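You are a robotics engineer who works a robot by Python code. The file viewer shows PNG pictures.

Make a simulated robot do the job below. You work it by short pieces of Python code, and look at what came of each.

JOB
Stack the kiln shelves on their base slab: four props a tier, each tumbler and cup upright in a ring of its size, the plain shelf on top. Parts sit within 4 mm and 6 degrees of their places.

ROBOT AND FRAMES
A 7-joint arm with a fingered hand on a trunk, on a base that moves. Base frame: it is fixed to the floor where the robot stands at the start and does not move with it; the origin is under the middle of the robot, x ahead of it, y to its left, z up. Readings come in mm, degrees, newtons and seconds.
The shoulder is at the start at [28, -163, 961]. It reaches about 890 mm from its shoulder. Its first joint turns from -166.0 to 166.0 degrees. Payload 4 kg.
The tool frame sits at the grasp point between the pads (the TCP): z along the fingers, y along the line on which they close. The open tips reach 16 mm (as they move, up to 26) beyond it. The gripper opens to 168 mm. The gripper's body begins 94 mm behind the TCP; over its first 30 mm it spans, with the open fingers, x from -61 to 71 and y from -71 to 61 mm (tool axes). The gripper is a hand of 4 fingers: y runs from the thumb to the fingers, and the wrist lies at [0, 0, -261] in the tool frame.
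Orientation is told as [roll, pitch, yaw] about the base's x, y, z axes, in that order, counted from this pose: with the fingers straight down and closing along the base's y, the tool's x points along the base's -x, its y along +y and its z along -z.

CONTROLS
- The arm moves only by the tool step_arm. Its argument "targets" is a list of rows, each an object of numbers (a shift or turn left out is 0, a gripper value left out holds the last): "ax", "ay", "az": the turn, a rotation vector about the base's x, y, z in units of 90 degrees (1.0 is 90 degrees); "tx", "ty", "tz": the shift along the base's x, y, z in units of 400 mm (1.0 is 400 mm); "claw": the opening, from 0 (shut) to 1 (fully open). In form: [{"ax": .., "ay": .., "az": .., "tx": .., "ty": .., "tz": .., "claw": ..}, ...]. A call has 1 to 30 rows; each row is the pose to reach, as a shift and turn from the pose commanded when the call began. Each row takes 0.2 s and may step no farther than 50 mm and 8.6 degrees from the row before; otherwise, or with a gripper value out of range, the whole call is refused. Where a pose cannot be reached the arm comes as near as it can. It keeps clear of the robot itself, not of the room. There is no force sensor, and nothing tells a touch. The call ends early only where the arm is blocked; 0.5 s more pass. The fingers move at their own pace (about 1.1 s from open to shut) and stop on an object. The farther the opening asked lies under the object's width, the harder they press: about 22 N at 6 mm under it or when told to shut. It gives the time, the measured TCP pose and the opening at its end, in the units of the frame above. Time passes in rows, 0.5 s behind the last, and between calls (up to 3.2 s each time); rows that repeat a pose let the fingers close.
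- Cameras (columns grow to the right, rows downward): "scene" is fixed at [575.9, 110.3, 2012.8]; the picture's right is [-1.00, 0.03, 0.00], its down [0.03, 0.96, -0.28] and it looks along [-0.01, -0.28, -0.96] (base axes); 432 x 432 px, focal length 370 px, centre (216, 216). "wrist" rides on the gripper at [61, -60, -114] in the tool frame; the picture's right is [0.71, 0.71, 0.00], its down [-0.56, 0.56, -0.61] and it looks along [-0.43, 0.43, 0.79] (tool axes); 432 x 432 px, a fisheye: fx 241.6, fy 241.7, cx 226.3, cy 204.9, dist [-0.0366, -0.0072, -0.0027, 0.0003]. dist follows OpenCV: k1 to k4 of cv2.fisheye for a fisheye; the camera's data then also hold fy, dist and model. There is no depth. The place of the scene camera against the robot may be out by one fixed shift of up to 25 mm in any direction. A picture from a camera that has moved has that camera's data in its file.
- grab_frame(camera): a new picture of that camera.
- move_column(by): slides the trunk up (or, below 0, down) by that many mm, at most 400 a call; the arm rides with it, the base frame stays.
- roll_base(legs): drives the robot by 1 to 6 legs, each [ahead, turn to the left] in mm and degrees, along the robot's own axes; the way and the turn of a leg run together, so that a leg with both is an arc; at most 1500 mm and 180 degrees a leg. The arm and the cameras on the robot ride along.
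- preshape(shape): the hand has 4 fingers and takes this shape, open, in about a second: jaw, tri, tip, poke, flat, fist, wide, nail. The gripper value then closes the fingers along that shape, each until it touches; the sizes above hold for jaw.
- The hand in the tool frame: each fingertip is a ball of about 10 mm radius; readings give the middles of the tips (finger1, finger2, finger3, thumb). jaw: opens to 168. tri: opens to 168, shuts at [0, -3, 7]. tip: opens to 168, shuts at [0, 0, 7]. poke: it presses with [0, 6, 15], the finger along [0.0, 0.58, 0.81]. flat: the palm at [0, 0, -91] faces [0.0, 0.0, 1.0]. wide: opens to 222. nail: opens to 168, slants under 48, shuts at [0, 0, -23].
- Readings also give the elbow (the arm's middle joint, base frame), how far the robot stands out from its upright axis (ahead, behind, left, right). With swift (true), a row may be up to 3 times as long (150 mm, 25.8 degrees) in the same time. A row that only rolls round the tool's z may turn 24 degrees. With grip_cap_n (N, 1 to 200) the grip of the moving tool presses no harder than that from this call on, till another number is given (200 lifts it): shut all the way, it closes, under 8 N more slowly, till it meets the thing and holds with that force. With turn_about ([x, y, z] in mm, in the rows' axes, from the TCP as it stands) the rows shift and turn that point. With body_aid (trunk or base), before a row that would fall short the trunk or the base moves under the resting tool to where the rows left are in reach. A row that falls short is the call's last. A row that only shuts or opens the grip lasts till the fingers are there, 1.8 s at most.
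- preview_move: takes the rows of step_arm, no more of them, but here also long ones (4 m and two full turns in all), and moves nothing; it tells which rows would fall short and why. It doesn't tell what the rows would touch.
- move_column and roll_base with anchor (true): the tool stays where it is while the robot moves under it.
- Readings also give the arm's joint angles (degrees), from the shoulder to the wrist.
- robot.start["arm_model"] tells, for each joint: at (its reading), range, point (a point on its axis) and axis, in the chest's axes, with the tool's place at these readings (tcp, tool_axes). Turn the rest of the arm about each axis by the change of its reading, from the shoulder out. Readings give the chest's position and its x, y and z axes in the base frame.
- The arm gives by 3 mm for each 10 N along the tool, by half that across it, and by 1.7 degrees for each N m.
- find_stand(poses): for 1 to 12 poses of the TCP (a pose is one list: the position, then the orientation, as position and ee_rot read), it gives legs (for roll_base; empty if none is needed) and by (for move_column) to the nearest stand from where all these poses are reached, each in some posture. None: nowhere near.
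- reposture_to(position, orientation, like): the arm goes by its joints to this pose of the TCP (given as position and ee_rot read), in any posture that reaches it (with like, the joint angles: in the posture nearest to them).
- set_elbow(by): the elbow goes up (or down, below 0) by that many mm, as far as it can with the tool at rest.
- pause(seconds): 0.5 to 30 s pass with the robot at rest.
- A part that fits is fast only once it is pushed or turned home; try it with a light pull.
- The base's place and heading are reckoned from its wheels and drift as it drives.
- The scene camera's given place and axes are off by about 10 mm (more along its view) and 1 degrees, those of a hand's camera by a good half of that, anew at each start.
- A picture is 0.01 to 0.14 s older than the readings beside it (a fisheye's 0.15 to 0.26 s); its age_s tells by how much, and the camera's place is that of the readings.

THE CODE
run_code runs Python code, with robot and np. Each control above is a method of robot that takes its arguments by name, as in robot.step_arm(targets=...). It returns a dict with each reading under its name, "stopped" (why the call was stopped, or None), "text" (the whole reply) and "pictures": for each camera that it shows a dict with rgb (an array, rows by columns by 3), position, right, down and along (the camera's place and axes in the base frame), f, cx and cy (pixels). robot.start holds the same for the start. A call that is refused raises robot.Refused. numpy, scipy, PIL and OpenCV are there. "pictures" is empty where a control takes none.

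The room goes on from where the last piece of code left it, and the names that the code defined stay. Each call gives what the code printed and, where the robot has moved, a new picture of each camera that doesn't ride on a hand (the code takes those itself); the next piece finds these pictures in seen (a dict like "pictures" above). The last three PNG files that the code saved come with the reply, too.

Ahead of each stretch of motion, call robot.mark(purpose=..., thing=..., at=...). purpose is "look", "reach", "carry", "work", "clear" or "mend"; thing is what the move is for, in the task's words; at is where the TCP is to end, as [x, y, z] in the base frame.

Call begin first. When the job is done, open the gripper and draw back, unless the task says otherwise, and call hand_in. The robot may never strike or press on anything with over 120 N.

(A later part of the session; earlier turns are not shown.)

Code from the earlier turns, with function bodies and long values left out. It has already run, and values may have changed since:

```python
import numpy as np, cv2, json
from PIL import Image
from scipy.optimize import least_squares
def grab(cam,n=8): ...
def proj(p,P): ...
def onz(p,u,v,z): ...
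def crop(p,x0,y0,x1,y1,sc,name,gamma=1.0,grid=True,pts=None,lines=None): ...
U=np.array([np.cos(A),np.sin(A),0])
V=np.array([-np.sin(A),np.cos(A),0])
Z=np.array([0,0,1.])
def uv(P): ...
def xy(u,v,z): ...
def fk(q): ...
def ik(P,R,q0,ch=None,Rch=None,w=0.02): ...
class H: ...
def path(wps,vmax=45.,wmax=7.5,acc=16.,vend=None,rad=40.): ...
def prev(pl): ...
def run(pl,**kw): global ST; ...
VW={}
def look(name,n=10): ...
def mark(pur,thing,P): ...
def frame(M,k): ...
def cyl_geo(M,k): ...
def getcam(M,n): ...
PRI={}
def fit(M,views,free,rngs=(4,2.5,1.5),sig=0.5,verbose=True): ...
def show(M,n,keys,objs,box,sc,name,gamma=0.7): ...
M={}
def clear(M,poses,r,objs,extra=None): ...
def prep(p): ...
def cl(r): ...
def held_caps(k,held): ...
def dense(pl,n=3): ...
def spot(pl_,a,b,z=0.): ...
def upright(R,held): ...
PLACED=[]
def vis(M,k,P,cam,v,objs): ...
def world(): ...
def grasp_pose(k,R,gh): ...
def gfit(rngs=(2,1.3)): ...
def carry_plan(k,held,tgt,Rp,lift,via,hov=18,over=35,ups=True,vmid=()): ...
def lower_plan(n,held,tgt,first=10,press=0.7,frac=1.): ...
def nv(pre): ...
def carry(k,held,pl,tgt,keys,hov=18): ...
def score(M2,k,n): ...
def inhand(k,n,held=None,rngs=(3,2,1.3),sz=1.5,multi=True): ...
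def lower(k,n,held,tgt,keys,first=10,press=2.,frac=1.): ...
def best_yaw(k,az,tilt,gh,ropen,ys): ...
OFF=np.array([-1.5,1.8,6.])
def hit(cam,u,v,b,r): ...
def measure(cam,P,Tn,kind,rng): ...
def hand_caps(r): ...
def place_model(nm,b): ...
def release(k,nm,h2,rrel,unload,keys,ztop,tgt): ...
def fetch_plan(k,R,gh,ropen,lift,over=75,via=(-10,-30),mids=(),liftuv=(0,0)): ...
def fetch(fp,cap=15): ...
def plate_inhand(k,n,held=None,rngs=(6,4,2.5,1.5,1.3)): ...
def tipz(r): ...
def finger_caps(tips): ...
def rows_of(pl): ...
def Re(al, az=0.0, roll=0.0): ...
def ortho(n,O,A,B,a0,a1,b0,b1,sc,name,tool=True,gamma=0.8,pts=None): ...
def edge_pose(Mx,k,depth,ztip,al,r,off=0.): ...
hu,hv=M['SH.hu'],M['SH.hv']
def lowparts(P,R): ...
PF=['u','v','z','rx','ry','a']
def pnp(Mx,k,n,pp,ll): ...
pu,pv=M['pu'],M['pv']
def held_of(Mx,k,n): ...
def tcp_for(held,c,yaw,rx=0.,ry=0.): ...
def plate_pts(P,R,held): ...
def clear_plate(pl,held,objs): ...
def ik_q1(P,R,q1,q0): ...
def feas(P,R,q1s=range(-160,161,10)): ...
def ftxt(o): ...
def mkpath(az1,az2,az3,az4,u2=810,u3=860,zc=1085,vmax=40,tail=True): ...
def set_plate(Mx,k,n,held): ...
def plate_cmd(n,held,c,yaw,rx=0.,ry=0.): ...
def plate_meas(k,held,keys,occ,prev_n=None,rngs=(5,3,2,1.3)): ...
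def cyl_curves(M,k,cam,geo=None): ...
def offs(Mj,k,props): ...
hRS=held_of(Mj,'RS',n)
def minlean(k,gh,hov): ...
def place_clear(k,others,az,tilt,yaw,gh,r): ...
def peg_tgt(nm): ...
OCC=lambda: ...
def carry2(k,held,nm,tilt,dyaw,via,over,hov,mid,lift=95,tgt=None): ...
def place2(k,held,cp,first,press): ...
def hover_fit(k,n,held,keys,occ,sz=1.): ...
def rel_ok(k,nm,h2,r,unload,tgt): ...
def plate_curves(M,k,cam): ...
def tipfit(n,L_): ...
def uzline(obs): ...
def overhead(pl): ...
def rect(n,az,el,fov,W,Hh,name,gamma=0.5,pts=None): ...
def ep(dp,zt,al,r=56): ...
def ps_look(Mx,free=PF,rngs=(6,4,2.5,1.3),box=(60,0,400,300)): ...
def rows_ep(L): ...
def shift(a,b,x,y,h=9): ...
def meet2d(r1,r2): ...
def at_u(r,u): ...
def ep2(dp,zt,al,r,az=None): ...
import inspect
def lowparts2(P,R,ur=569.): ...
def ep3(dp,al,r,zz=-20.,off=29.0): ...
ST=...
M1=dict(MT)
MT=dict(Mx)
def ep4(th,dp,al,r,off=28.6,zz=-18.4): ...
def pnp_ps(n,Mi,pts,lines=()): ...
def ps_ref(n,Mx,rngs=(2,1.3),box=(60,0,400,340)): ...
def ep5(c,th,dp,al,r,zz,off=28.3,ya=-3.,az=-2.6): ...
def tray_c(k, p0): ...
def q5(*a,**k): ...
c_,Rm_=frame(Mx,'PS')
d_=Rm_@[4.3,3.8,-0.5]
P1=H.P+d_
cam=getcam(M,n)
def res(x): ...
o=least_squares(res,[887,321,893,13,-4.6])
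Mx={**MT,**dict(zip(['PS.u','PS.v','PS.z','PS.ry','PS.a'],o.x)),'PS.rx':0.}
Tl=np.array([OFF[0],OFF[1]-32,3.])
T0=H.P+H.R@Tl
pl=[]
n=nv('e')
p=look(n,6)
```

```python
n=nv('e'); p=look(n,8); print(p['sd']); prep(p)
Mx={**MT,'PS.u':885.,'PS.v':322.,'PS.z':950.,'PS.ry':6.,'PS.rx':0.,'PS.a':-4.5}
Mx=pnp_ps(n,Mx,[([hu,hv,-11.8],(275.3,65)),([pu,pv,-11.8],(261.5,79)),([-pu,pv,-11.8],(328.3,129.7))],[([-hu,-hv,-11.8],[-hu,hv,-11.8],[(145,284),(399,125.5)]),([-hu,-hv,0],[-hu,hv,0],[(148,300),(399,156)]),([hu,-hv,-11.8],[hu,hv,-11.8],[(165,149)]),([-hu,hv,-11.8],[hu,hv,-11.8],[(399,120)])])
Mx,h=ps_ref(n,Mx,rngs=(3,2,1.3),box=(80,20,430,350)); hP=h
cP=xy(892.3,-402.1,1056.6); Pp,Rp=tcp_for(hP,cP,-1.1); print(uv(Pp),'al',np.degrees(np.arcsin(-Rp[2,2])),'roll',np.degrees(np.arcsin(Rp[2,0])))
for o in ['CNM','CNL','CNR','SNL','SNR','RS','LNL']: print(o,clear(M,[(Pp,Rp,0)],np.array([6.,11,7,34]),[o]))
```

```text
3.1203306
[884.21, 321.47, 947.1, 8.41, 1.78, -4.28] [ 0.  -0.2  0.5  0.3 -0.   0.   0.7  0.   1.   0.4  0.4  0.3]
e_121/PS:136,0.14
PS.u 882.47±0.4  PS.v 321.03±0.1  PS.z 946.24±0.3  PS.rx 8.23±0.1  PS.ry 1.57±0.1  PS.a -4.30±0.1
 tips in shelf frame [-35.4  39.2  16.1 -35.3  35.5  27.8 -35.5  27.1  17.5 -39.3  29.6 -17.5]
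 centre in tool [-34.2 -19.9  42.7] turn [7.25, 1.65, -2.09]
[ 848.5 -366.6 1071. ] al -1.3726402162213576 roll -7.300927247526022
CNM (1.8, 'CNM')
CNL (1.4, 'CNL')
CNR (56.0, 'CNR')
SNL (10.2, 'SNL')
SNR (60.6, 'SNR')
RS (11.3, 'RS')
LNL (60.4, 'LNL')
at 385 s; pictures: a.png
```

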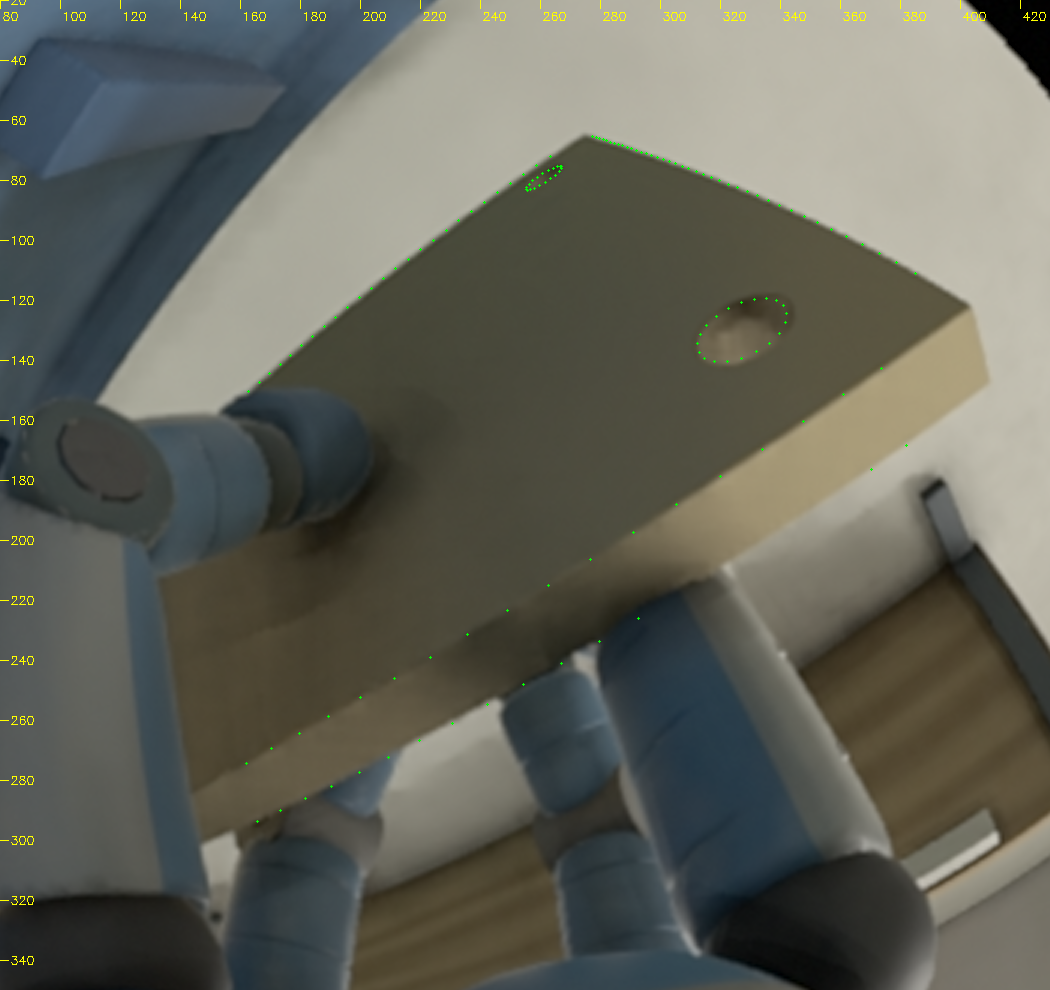

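```python
Ph,Rh=tcp_for(hP,cP+Z*62,-1.1)
wps=[(xy(832,335,1020),Re(-2,12,-4),0.),(xy(830,200,1105),Re(-2,30,-7),0.),(xy(855,20,1152),Re(-2,25,-7),0.),(xy(860,-180,1162),Re(-2,10,-7),0.),(xy(850,-340,1155),Rh,0.),(Ph,Rh,0.,20)]
pl=path(wps,vmax=42,acc=12,rad=70); print(len(pl),prev(pl)); print(overhead(pl))
objs=['SNL','SFL','SNR','SFR','CNL','CFL','CNM','RS']
print(clear(M,dense(pl),np.array([6.,11,7,34]),objs),clear_plate(dense(pl),hP,objs),max(uv(q)[0] for p_ in pl for q in plate_pts(p_[0],p_[1],hP)[[0,16,-1,-17]]))
r_=robot.preview_move(targets=rows_of(pl[::2]+[pl[-1],(Pp,Rp,0.),(Pp-U*90,Rp,0.)])); print(r_['text'][:600])
ch=np.array(ST['chest position']); Rch=np.array(ST['chest axes']).T; q=np.array(ST['joint angles'])
for i,(P,R,c) in enumerate(pl):
    q,e=ik(P,R,q)
    if i%3==0 or i==len(pl)-1: print(i,uv(P),np.round(q).tolist(),[uv(Rch@a+ch).round().tolist() for a in (fk(q)[2][3],fk(q)[2][5])])
```

```text
24 every row is in reach
[441, 431, 411, 386, 359, 331, 308, 293, 293, 299, 287, 270, 266, 265, 263, 260, 259, 257, 259, 263, 268, 272, 278, 281]
(20.8, 'SNL') (42.1, 'SNL') 1044.0626681385293
every row is in reach
fingertips at the last pose, as now bent (base frame): [[642.0, -554.0, 1071.0], [642.0, -558.0, 1083.0], [639.0, -566.0, 1073.0], [635.0, -562.0, 1038.0]]
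0 [839.4 354.5 970.1] [-84.0, 22.0, 80.0, 57.0, 71.0, -21.0, 44.0] [[425.0, 233.0, 1114.0], [579.0, 360.0, 965.0]]
3 [ 832.   318.8 1029.2] [-86.0, 34.0, 55.0, 98.0, 61.0, -47.0, 48.0] [[438.0, 187.0, 1225.0], [579.0, 256.0, 1020.0]]
6 [ 831.6  215.7 1091.9] [-52.0, 9.0, 26.0, 139.0, 49.0, -71.0, 40.0] [[487.0, 67.0, 1325.0], [601.0, 94.0, 1083.0]]
9 [ 843.6  102.1 1130.6] [-3.0, -55.0, 19.0, 147.0, 71.0, -58.0, 59.0] [[503.0, -56.0, 1342.0], [612.0, -17.0, 1121.0]]
12 [ 855.5  -16.3 1153. ] [22.0, -68.0, 5.0, 147.0, 43.0, -57.0, 30.0] [[467.0, -186.0, 1364.0], [614.0, -115.0, 1144.0]]
15 [ 858.7 -137.8 1159.6] [41.0, -72.0, 2.0, 146.0, 31.0, -57.0, 19.0] [[434.0, -250.0, 1367.0], [605.0, -197.0, 1151.0]]
18 [ 855.  -259.4 1158.5] [65.0, -74.0, 6.0, 138.0, 2.0, -56.0, -5.0] [[401.0, -305.0, 1363.0], [596.0, -285.0, 1151.0]]
21 [ 849.6 -347.7 1148.3] [81.0, -72.0, 15.0, 129.0, -20.0, -54.0, -23.0] [[394.0, -343.0, 1350.0], [589.0, -353.0, 1142.0]]
23 [ 848.5 -366.6 1133. ] [86.0, -73.0, 21.0, 125.0, -28.0, -55.0, -31.0] [[402.0, -359.0, 1338.0], [588.0, -372.0, 1127.0]]
at 385 s; pictures: scene
```

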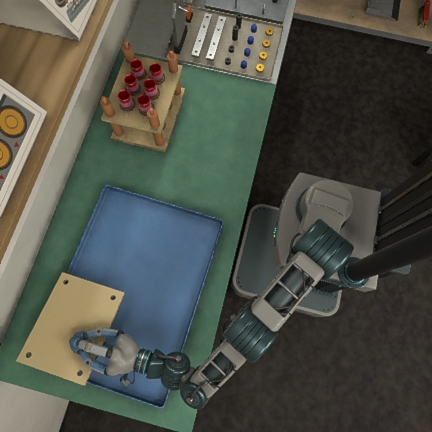

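```python
def onu(cam,x,y,u):
    a=onz(cam,x,y,cam['position'][2]+100); d=a-cam['position']; return uv(cam['position']+d*(u-cam['position']@U)/(d@U))
for n_,x,y in [('e_115',355,147),('e_115',388,176),('e_121',390,182)]: print(onu(getcam(M,n_),x,y,1090))
rect('e_121',-20,20,110,900,600,'a.png',0.7)
for p_ in pl[::2]:
    Q=np.array([uv(q) for q in plate_pts(p_[0],p_[1],hP)[[0,16,-1,-17]]]); print(Q[Q[:,0].argmax()].round())
```

```text
[1090.   462.9 1186.2]
[1090.   497.7 1304.7]
[1090.   492.7 1302.3]
[985. 439. 954.]
[990. 198. 966.]
[1011.  173. 1020.]
[1027.  132. 1065.]
[1034.   59. 1095.]
[1042.  -26. 1114.]
[1042. -118. 1127.]
[1033. -219. 1132.]
[1019. -317. 1135.]
[1004. -411. 1132.]
[ 992. -240. 1129.]
[ 990. -273. 1111.]
at 385 s; pictures: a.png
```

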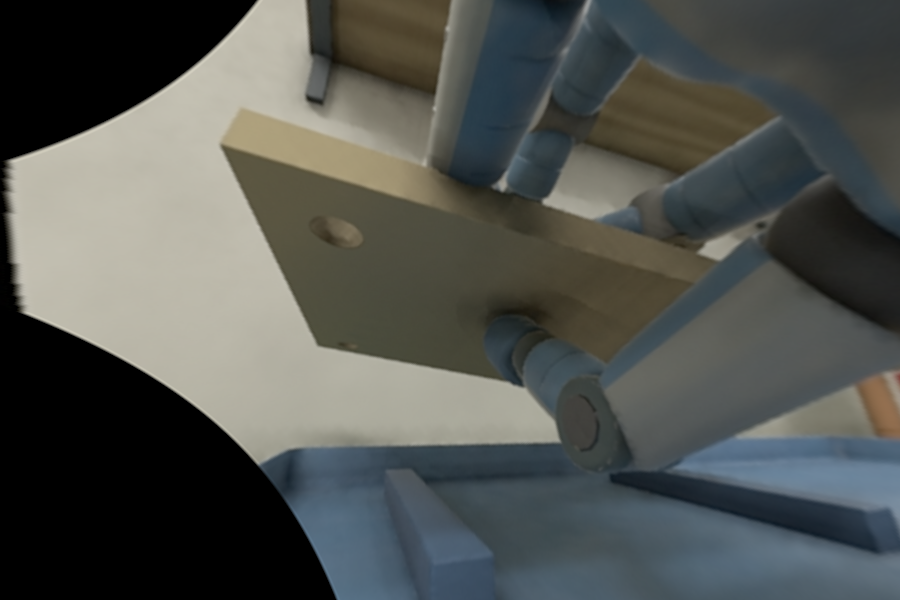

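```python
pl=path(wps,vmax=35,acc=11,rad=70); print(len(pl),prev(pl))
mark('carry','plain shelf',Pp); run(pl); print(ST['fingertips'])
n0=nv('e'); p=look(n0,6); print(p['sd']); prep(p); crop(p,0,0,432,432,2.4,'b.png',0.7)
```

```text
27 every row is in reach
t 393.4 uv [ 849.4 -366.1 1133.7] err [1.  0.5 0.7] [0.17, -0.16, 0.31] gap 22.9 q [89.4, -77.2, 22.6, 122.8, -26.5, -54.1, -28.7] trunk -2.0  {"joints allow a turn about the tool's z of": [250.0, -150.0]}
[[5.4, 0.2, 9.3], [0.3, 11.3, 9.6], [-6.8, 0.1, 8.8], [-0.1, -35.0, 3.9]]
1.326401
at 393 s; pictures: scene, b.png
```

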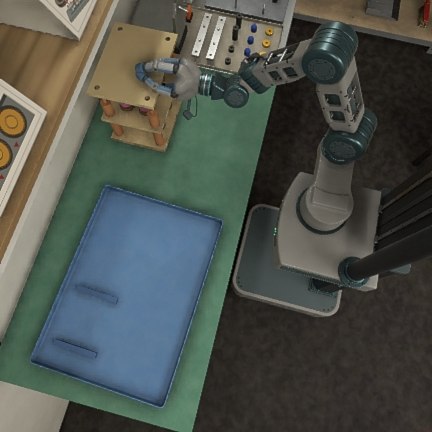

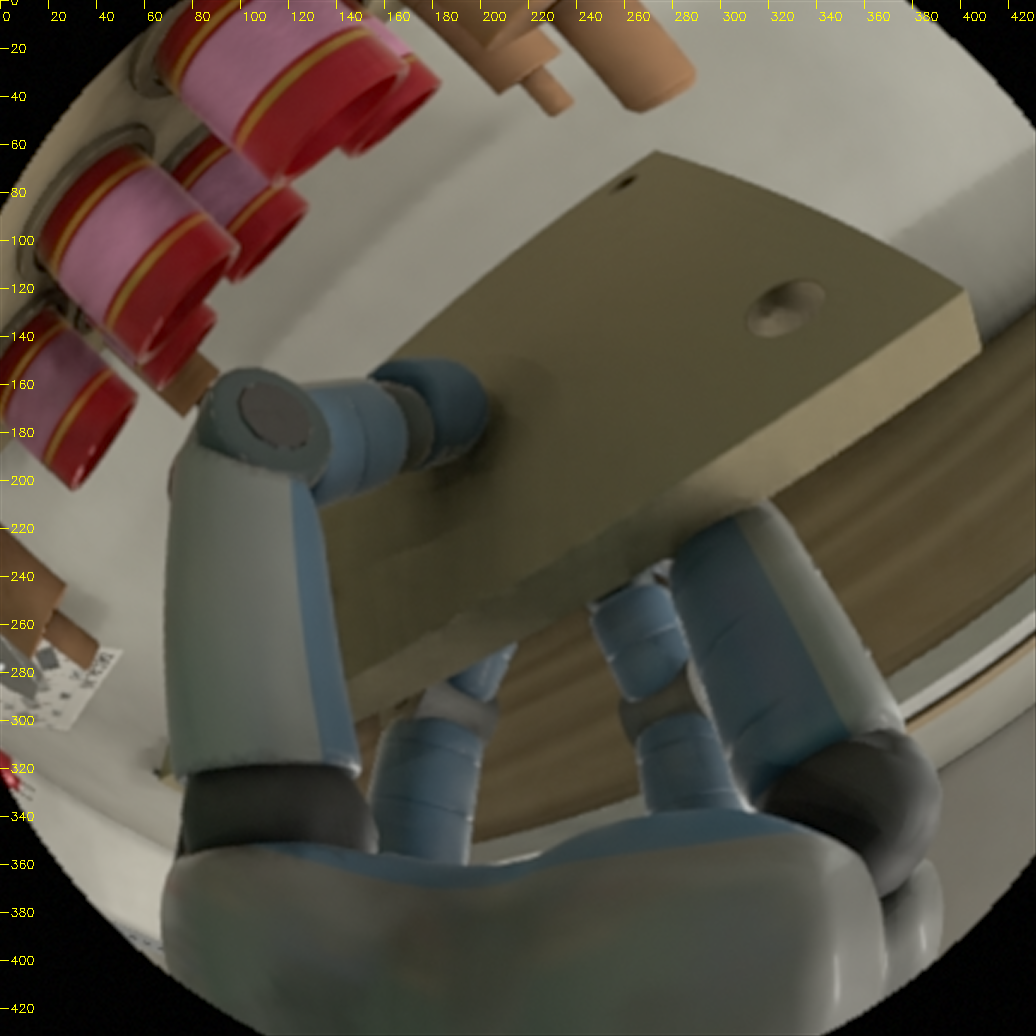

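```python
props=['SNL','SFL','SNR','SFR']; keys=['SNL','SFL','SNR','CNL','CNM','CNR']; occ=[o for o in PLACED if o[0] not in 'LT']
n1,M1,h1=plate_meas('PS',hP,keys,occ,rngs=(4,2.5,1.3)); offs(M1,'PS',props)
show(M1,n1,keys+['PS'],occ,(0,0,432,345),2.8,'a.png')
```

```text
Traceback (most recent call last):
  File "code204", line 2, in <module>
    n1,M1,h1=plate_meas('PS',hP,keys,occ,rngs=(4,2.5,1.3)); offs(M1,'PS',props)
             ~~~~~~~~~~^^^^^^^^^^^^^^^^^^^^^^^^^^^^^^^^^^^
  File "code114", line 7, in plate_meas
    fit(M,{n:(keys,occ)},vfree(n,3.,.6),rngs=(4,2.5,1.3),verbose=2)
    ~~~^^^^^^^^^^^^^^^^^^^^^^^^^^^^^^^^^^^^^^^^^^^^^^^^^^^^^^^^^^^^
  File "code18", line 132, in fit
    cams={}; r0=[blk(M,n,o,cams) for n,o in blocks]; idx=np.r_[0,np.cumsum([len(a) for a in r0])]; rr=np.concatenate(r0)
                 ~~~^^^^^^^^^^^^
  File "code18", line 119, in blk
    k,ok,q,nn,w=o; P=np.concatenate([c[0] for c in curves(M,k,cams[n])])[ok]
                     ~~~~~~~~~~~~~~~~~~~~~~~~~~~~~~~~~~~~~~~~~~~~~~~~~~~^^^^
IndexError: boolean index did not match indexed array along axis 0; size of axis is 56 but size of corresponding boolean axis is 76
at 393 s; pictures: none, as the robot has not moved
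```

```python
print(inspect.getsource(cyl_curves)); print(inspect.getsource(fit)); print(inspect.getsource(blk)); print(uv(getcam(M,n0)['position']))
```

```text
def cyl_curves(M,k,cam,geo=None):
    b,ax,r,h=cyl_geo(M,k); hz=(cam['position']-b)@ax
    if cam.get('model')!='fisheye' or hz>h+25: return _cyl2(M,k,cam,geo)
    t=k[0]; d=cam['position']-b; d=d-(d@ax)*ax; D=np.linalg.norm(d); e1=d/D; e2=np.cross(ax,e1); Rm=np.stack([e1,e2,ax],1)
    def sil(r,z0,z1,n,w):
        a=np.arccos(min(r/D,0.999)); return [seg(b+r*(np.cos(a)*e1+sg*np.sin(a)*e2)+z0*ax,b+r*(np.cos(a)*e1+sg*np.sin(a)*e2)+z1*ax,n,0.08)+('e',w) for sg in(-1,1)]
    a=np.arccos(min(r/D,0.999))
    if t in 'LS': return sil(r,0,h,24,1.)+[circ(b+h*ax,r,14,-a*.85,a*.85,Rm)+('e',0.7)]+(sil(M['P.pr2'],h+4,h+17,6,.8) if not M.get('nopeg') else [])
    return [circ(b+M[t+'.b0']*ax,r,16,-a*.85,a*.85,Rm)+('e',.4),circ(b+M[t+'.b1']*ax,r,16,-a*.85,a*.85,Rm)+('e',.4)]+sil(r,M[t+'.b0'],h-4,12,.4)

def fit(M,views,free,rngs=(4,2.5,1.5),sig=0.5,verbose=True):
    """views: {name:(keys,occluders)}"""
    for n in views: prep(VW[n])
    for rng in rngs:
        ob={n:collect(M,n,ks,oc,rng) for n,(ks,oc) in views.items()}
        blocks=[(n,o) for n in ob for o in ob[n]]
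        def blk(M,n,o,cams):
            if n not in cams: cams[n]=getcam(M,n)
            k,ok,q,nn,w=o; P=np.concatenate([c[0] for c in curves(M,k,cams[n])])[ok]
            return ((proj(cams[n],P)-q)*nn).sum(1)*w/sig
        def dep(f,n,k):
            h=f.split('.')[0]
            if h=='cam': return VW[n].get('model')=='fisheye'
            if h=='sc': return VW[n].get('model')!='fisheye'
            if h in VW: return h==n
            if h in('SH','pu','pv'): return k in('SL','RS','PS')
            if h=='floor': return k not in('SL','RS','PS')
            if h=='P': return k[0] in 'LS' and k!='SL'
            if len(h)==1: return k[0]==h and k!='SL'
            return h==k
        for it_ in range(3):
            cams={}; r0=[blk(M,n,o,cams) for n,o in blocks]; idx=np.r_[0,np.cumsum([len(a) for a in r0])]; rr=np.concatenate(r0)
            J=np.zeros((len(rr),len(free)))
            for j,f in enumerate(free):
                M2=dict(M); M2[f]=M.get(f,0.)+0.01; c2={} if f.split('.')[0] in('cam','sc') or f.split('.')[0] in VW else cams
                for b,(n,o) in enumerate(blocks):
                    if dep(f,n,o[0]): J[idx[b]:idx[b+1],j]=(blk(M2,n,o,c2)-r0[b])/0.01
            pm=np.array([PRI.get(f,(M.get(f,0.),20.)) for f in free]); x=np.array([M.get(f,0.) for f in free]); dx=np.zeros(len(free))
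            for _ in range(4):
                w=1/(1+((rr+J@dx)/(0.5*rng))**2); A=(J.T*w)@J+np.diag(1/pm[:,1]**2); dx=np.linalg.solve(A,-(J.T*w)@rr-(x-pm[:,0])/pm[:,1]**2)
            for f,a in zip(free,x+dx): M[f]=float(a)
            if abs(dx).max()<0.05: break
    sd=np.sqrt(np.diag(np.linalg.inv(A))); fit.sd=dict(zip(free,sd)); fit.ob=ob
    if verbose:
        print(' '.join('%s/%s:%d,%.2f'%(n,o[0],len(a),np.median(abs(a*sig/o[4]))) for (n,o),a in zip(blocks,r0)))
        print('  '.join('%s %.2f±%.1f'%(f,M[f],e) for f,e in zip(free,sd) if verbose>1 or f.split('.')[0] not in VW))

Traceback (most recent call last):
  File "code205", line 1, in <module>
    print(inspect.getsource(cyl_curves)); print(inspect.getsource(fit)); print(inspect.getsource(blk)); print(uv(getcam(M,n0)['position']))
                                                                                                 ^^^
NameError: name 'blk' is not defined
at 393 s; pictures: none, as the robot has not moved
```

```python
exec(inspect.getsource(cyl_curves).replace('hz>h+25','hz>h+45'))
n1,M1,h1=plate_meas('PS',hP,keys,occ,rngs=(4,2.5,1.3)); offs(M1,'PS',props)
show(M1,n1,keys+['PS'],occ,(0,0,432,345),2.8,'a.png')
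```

```text
e_124/SNL:17,0.26 e_124/SFL:46,0.07 e_124/SNR:39,0.12 e_124/CNL:42,0.36 e_124/CNM:56,0.33 e_124/CNR:51,0.27
e_124.0 1.15±0.2  e_124.1 -1.70±0.1  e_124.2 -2.75±0.1  e_124.3 -0.06±0.1  e_124.4 0.02±0.1  e_124.5 -0.20±0.0
e_124/PS:132,0.11
PS.u 895.45±0.4  PS.v -403.18±0.2  PS.z 1115.55±0.3  PS.rx -0.18±0.1  PS.ry 0.64±0.1  PS.a -1.02±0.1
 tips in shelf frame [-36.3  39.1  17.  -36.3  35.4  28.6 -36.3  27.   18.3 -40.   29.2 -17.5]
 centre in tool [-34.1 -21.1  43.3] turn [6.94, 2.45, -1.94]
SNL peg tip - hole [-2.85, 2.38, -39.66]
SFL peg tip - hole [-1.78, 0.67, -38.03]
SNR peg tip - hole [-2.92, 1.33, -40.3]
SFR peg tip - hole [-2.62, 0.16, -38.68]
at 393 s; pictures: a.png
```

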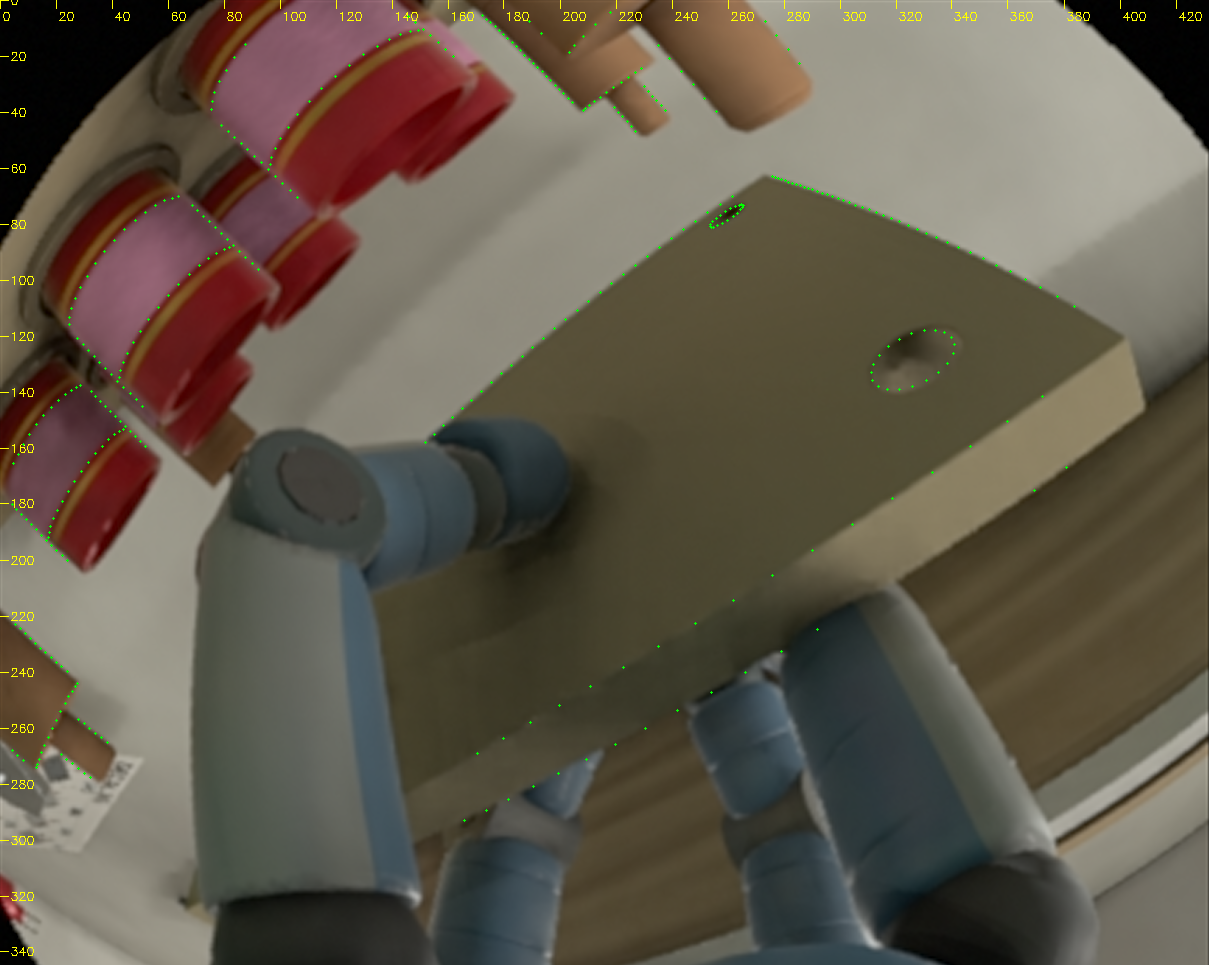

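```python
Pn,Rn=plate_cmd(n1,h1,xy(892.4,-402.1,1080.6),-1.3)
pl=path([(Pn,Rn,0.)],vmax=16,acc=6); print(len(pl),prev(pl),uv(Pn))
mark('carry','plain shelf',Pn-Z*24); run(pl); print(ST['fingertips'])
n2,M2,h2=plate_meas('PS',h1,keys+['SFR'],occ,prev_n=n1,rngs=(3,2,1.3)); offs(M2,'PS',props)
show(M2,n2,keys+['PS'],occ,(0,0,432,345),2.8,'a.png')
```

```text
5 every row is in reach [ 845.4 -365.3 1097.6]
t 394.8 uv [ 845.7 -364.5 1098.9] err [0.3 0.8 1.3] [0.25, -0.03, 0.35] gap 22.9 q [94.3, -81.7, 31.3, 120.0, -31.6, -59.5, -34.3] trunk -2.0  {"joints allow a turn about the tool's z of": [260.0, -140.0]}
[[5.4, 0.2, 9.3], [0.3, 11.3, 9.6], [-6.8, 0.1, 8.8], [-0.1, -35.0, 3.9]]
e_125/SNL:54,0.16 e_125/SNR:53,0.20 e_125/CNL:55,0.24 e_125/CNM:50,0.27 e_125/CNR:53,0.40
e_125.0 0.07±0.3  e_125.1 -0.55±0.1  e_125.2 -3.36±0.1  e_125.3 -0.13±0.1  e_125.4 -0.31±0.2  e_125.5 -0.15±0.1
e_125/PS:68,0.12
PS.u 892.70±0.8  PS.v -399.54±0.4  PS.z 1081.72±0.5  PS.rx 0.42±0.2  PS.ry 0.17±0.2  PS.a -1.48±0.3
 tips in shelf frame [-38.6  37.7  15.4 -38.6  34.1  27.1 -38.6  25.6  16.9 -42.   27.6 -19. ]
 centre in tool [-33.  -19.9  45.4] turn [7.31, 2.78, -2.29]
SNL peg tip - hole [-1.38, -2.09, -6.26]
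SFL peg tip - hole [-0.29, -2.61, -5.84]
SNR peg tip - hole [0.21, -3.13, -4.75]
SFR peg tip - hole [0.53, -3.12, -4.33]
at 395 s; pictures: scene, a.png
```

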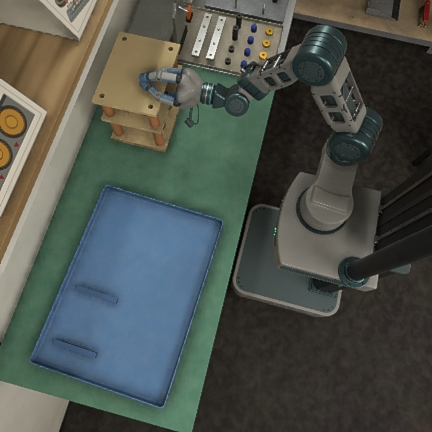

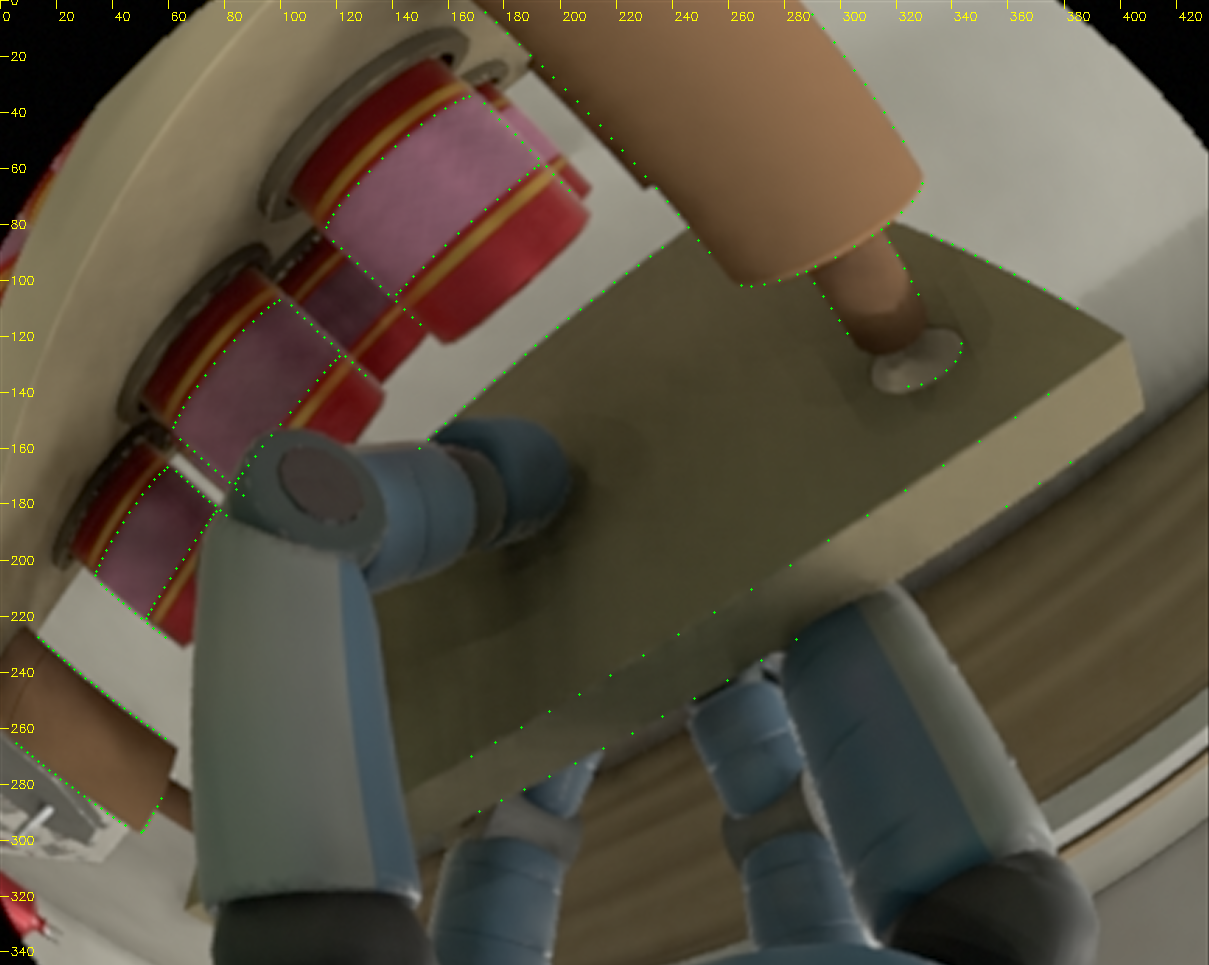

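```python
ims=[]
for hh in (h1,h2):
    Mq=set_plate(M,'PS',n2,hh); offs(Mq,'PS',props); c,Rm=frame(Mq,'PS'); cam=getcam(M,n2); W=lambda q: np.array(q,float)@Rm.T+c
    L=[proj(cam,W(np.linspace(a,b,60))) for a,b in [([-hu,-hv,-11.8],[-hu,hv,-11.8]),([-hu,-hv,0],[-hu,hv,0]),([-hu,hv,0],[-hu,hv,-11.8]),([-hu,-hv,0],[-hu,-hv,-11.8]),([-hu,hv,-11.8],[hu,hv,-11.8]),([-hu,-hv,-11.8],[hu,-hv,-11.8])]]
    t=np.linspace(0,2*np.pi,40); L.append(proj(cam,W(np.c_[-pu+6.85*np.cos(t),pv+6.85*np.sin(t),0*t-11.8])))
    b,ax,r,h_=cyl_geo(M,'SNL'); L.append(proj(cam,b+ax*(h_+20)+5*np.outer(np.cos(t),U)+5*np.outer(np.sin(t),V)))
    ims.append(np.hstack([crop(VW[n2],x,y,x+50,y+50,9,None,0.55,lines=L) for x,y in [(370,108),(298,100),(45,290)]]))
Image.fromarray(np.vstack(ims)).save('a.png'); print({k:round(v,2) for k,v in M.items() if k.startswith('P.')},pu,pv)
```

```text
SNL peg tip - hole [1.18, -0.22, -4.11]
SFL peg tip - hole [2.26, -1.72, -4.42]
SNR peg tip - hole [1.39, -1.27, -4.0]
SFR peg tip - hole [1.7, -2.23, -4.31]
SNL peg tip - hole [-1.38, -2.09, -6.26]
SFL peg tip - hole [-0.29, -2.61, -5.84]
SNR peg tip - hole [0.21, -3.13, -4.75]
SFR peg tip - hole [0.53, -3.12, -4.33]
{'P.r': 15.01, 'P.ph': 20.23, 'P.pr': 5.2, 'P.pr2': 5.99} 72.20290854402502 102.07300639173141
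at 395 s; pictures: a.png
```

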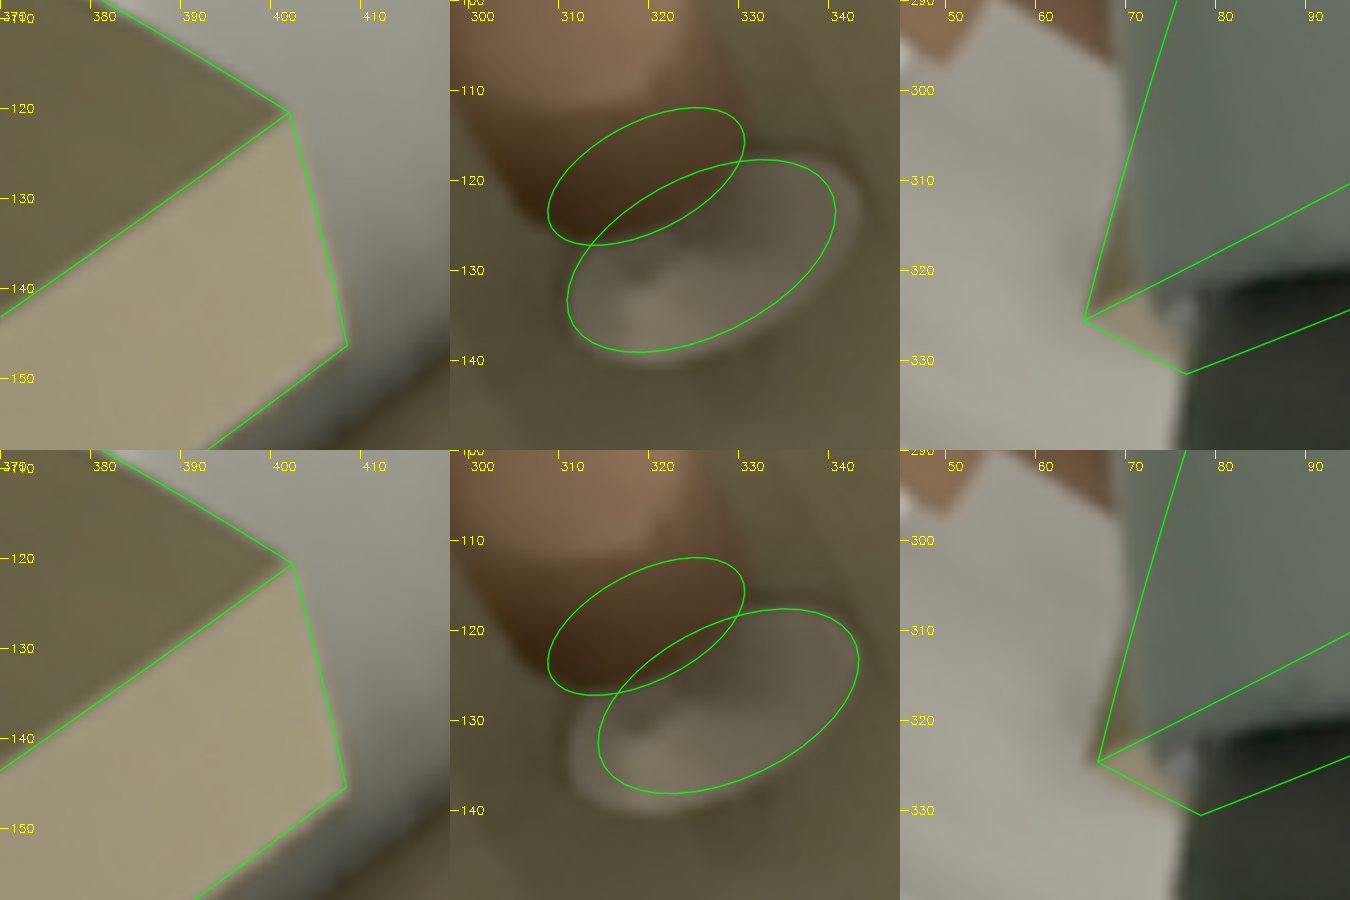

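```python
Mq=set_plate(M,'PS',n1,h1); Mq['SH.hr']=7.6; old=PRI.get('SH.hr'); PRI['SH.hr']=(7.6,1.)
fit(Mq,{n1:(['PS'],occ)},['PS.'+a for a in PF]+['SH.hr'],rngs=(2.5,1.5,1.2)); h3=held_of(Mq,'PS',n1); HRB=Mq['SH.hr']
Mq2=set_plate(Mq,'PS',n2,h3); offs(Mq2,'PS',props)
fit(Mq2,{n2:(['PS'],occ)},['PS.'+a for a in PF],rngs=(1.5,1.2)); h4=held_of(Mq2,'PS',n2); offs(Mq2,'PS',props)
ims=[]
for hh in (h3,h4):
    Mq_=set_plate(M,'PS',n2,hh); c,Rm=frame(Mq_,'PS'); cam=getcam(M,n2); W=lambda q: np.array(q,float)@Rm.T+c
    L=[proj(cam,W(np.linspace(a,b,60))) for a,b in [([-hu,-hv,-11.8],[-hu,hv,-11.8]),([-hu,-hv,0],[-hu,hv,0]),([-hu,hv,0],[-hu,hv,-11.8]),([-hu,-hv,0],[-hu,-hv,-11.8]),([-hu,hv,-11.8],[hu,hv,-11.8]),([-hu,-hv,-11.8],[hu,-hv,-11.8])]]
    t=np.linspace(0,2*np.pi,40); L.append(proj(cam,W(np.c_[-pu+HRB*np.cos(t),pv+HRB*np.sin(t),0*t-11.8])))
    b,ax,r,h_=cyl_geo(M,'SNL'); L.append(proj(cam,b+ax*(h_+18.5)+6*np.outer(np.cos(t),U)+6*np.outer(np.sin(t),V)))
    ims.append(np.hstack([crop(VW[n2],x,y,x+50,y+50,9,None,0.55,lines=L) for x,y in [(370,108),(298,100),(45,290)]]))
Image.fromarray(np.vstack(ims)).save('a.png')
```

```text
e_124/PS:136,0.11
PS.u 896.33±0.5  PS.v -402.73±0.2  PS.z 1116.01±0.3  PS.rx -0.12±0.1  PS.ry 0.84±0.1  PS.a -1.16±0.1  SH.hr 7.53±0.1
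 tips in shelf frame [-37.3  38.6  16.3 -37.3  34.9  28.  -37.3  26.5  17.7 -40.8  28.7 -18.1]
 centre in tool [-33.7 -20.6  44.2] turn [6.99, 2.65, -2.06]
SNL peg tip - hole [0.12, -0.87, -4.93]
SFL peg tip - hole [1.21, -2.02, -4.75]
SNR peg tip - hole [0.83, -1.92, -4.61]
SFR peg tip - hole [1.14, -2.53, -4.44]
e_125/PS:72,0.09
PS.u 891.80±0.7  PS.v -400.12±0.4  PS.z 1081.25±0.4  PS.rx 0.18±0.2  PS.ry -0.04±0.2  PS.a -1.16±0.3
 tips in shelf frame [-37.4  38.5  16.2 -37.4  34.8  27.8 -37.5  26.4  17.6 -41.   28.5 -18.2]
 centre in tool [-33.5 -20.4  44.5] turn [7.08, 2.54, -2.0]
SNL peg tip - hole [0.01, -1.01, -5.1]
SFL peg tip - hole [1.1, -2.34, -5.2]
SNR peg tip - hole [0.46, -2.05, -4.47]
SFR peg tip - hole [0.77, -2.86, -4.57]
at 395 s; pictures: a.png
```

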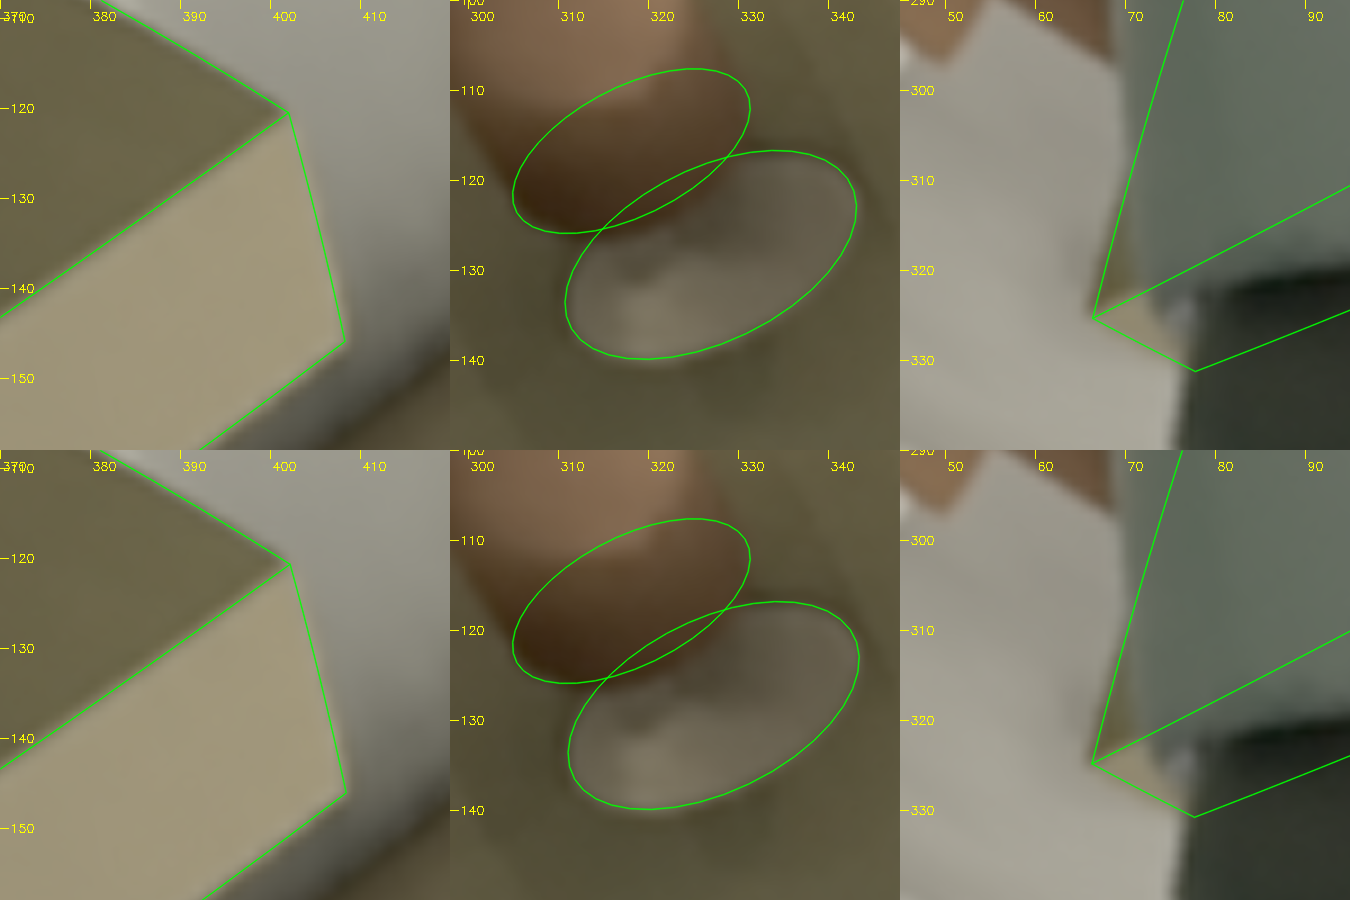

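```python
M['SH.hr']=HRB
Pn,Rn=plate_cmd(n2,h4,xy(892.3,-401.85,1070.5),-1.28); print(uv(Pn-H.P))
pl=[(Pn+Z*9.5,Rn,0.),(Pn+Z*7.5,Rn,0.),(Pn+Z*4.5,Rn,0.),(Pn+Z*1.5,Rn,0.),(Pn,Rn,0.)]
run(pl); print(ST['fingertips'])
n3,M3,h5=plate_meas('PS',h4,keys+['RS'],occ,prev_n=n2,rngs=(3,2,1.3)); offs(M3,'PS',props)
show(M3,n3,keys+['PS','RS'],occ,(0,0,432,345),2.8,'a.png')
VW['s32']=grab('scene',10); crop(VW['s32'],80,20,200,160,7,'b.png',0.8)
```

```text
[  0.6  -1.6 -10.8]
t 396.3 uv [ 845.  -366.7 1086.7] err [-1.   0.2 -0.1] [0.4, -0.12, 0.47] gap 22.9 q [95.4, -82.2, 34.1, 118.4, -33.9, -60.2, -36.6] trunk -2.0  {"joints allow a turn about the tool's z of": [260.0, -140.0]}
[[5.4, 0.2, 9.3], [0.3, 11.3, 9.6], [-6.8, 0.1, 8.8], [-0.1, -35.0, 3.9]]
e_126/SNL:56,0.21 e_126/SNR:40,0.21 e_126/CNL:55,0.76 e_126/CNM:39,1.05 e_126/CNR:27,0.61 e_126/RS:40,0.54
e_126.0 1.72±0.2  e_126.1 0.57±0.1  e_126.2 -2.60±0.1  e_126.3 -0.43±0.1  e_126.4 -0.05±0.2  e_126.5 -0.23±0.1
e_126/PS:43,0.11
PS.u 893.04±0.9  PS.v -401.00±0.6  PS.z 1070.18±0.5  PS.rx -0.59±0.4  PS.ry 0.37±0.2  PS.a -0.88±0.5
 tips in shelf frame [-37.4  38.3  16.4 -37.4  34.6  28.1 -37.5  26.2  17.7 -40.9  28.6 -18.1]
 centre in tool [-33.2 -20.5  44.6] turn [6.67, 2.71, -1.57]
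SNL peg tip - hole [-0.69, 0.32, 6.82]
SFL peg tip - hole [0.38, -1.75, 7.73]
SNR peg tip - hole [-1.25, -0.72, 4.69]
SFR peg tip - hole [-0.95, -2.25, 5.6]
at 396 s; pictures: scene, a.png, b.png
```

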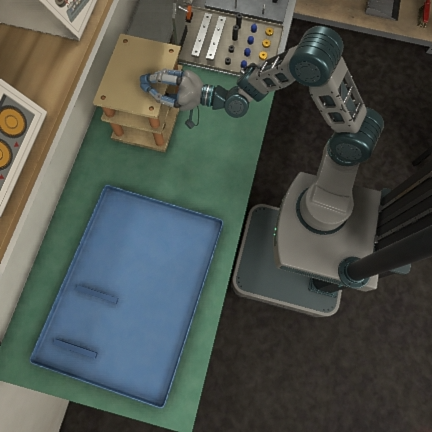

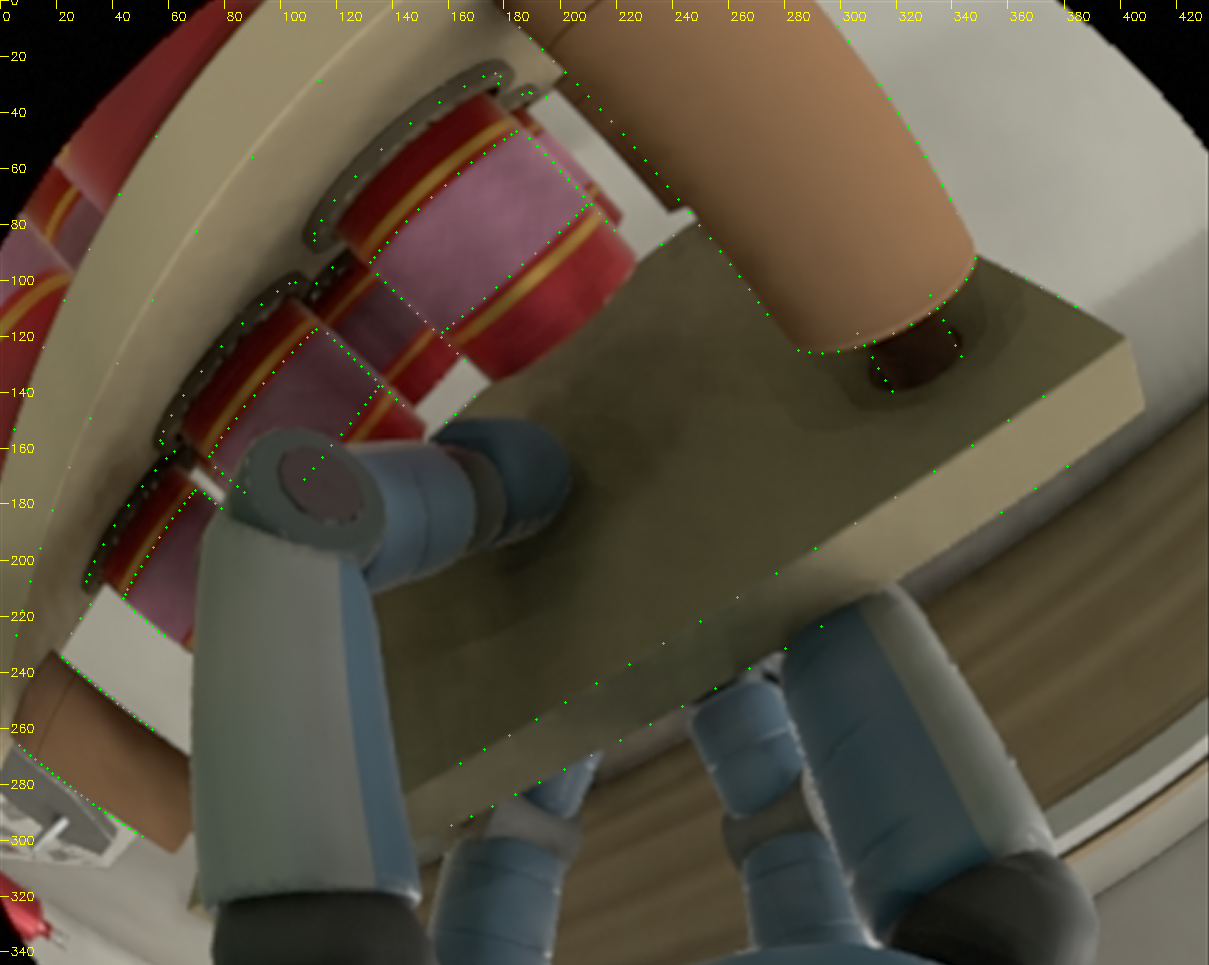

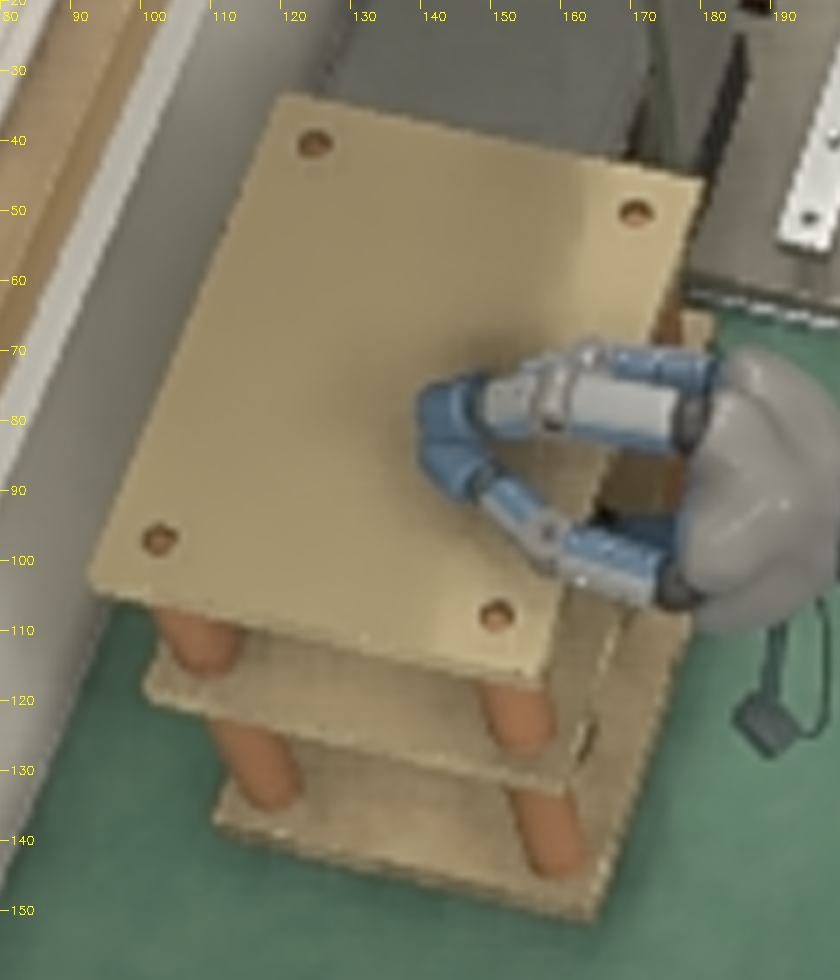

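```python
Pn=H.P+U*0.2-V*0.2-Z*14.8; Rn=H.R
pl=[(Pn+Z*a,Rn,0.) for a in (12.5,8.5,4.5,1.5,0)]
mark('carry','plain shelf',Pn); run(pl); print(ST['fingertips'])
M['nopeg']=1
n4,M4,h6=plate_meas('PS',h4,['SNL','SNR','CNL','CNM','CNR','RS'],occ,prev_n=n3,rngs=(3,2,1.3)); offs(M4,'PS',props)
show(M4,n4,keys+['PS','RS'],occ,(0,0,432,345),2.8,'a.png')
VW['s33']=grab('scene',10); crop(VW['s33'],80,20,200,160,7,'b.png',0.8)
```

```text
t 397.5 uv [ 844.9 -367.1 1074.3] err [-1.3  0.   2.3] [0.5, -0.14, 0.47] gap 22.9 q [96.8, -83.2, 37.6, 116.7, -36.5, -61.4, -39.2] trunk -2.0  {"joints allow a turn about the tool's z of": [260.0, -140.0]}
[[5.4, 0.2, 9.3], [0.3, 11.3, 9.6], [-6.8, 0.1, 8.8], [-0.1, -34.4, 4.4]]
e_127/SNL:54,0.21 e_127/SNR:27,0.23 e_127/CNL:54,1.14 e_127/CNM:27,1.00 e_127/CNR:8,0.67 e_127/RS:37,0.16
e_127.0 1.61±0.2  e_127.1 0.11±0.1  e_127.2 -2.43±0.1  e_127.3 -0.26±0.1  e_127.4 -0.00±0.2  e_127.5 -0.15±0.1
e_127/PS:39,0.09
PS.u 893.07±1.5  PS.v -400.76±1.0  PS.z 1058.15±1.4  PS.rx -0.16±1.0  PS.ry 0.11±0.2  PS.a -0.92±1.1
 tips in shelf frame [-37.3  38.3  16.1 -37.4  34.6  27.7 -37.5  26.2  17.4 -40.6  28.5 -17.8]
 centre in tool [-33.3 -20.1  44.6] turn [6.85, 2.46, -1.73]
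SNL peg tip - hole [-0.84, -0.05, 18.41]
SFL peg tip - hole [0.24, -2.0, 18.67]
SNR peg tip - hole [-1.26, -1.1, 17.83]
SFR peg tip - hole [-0.95, -2.51, 18.09]
at 398 s; pictures: scene, a.png, b.png
```

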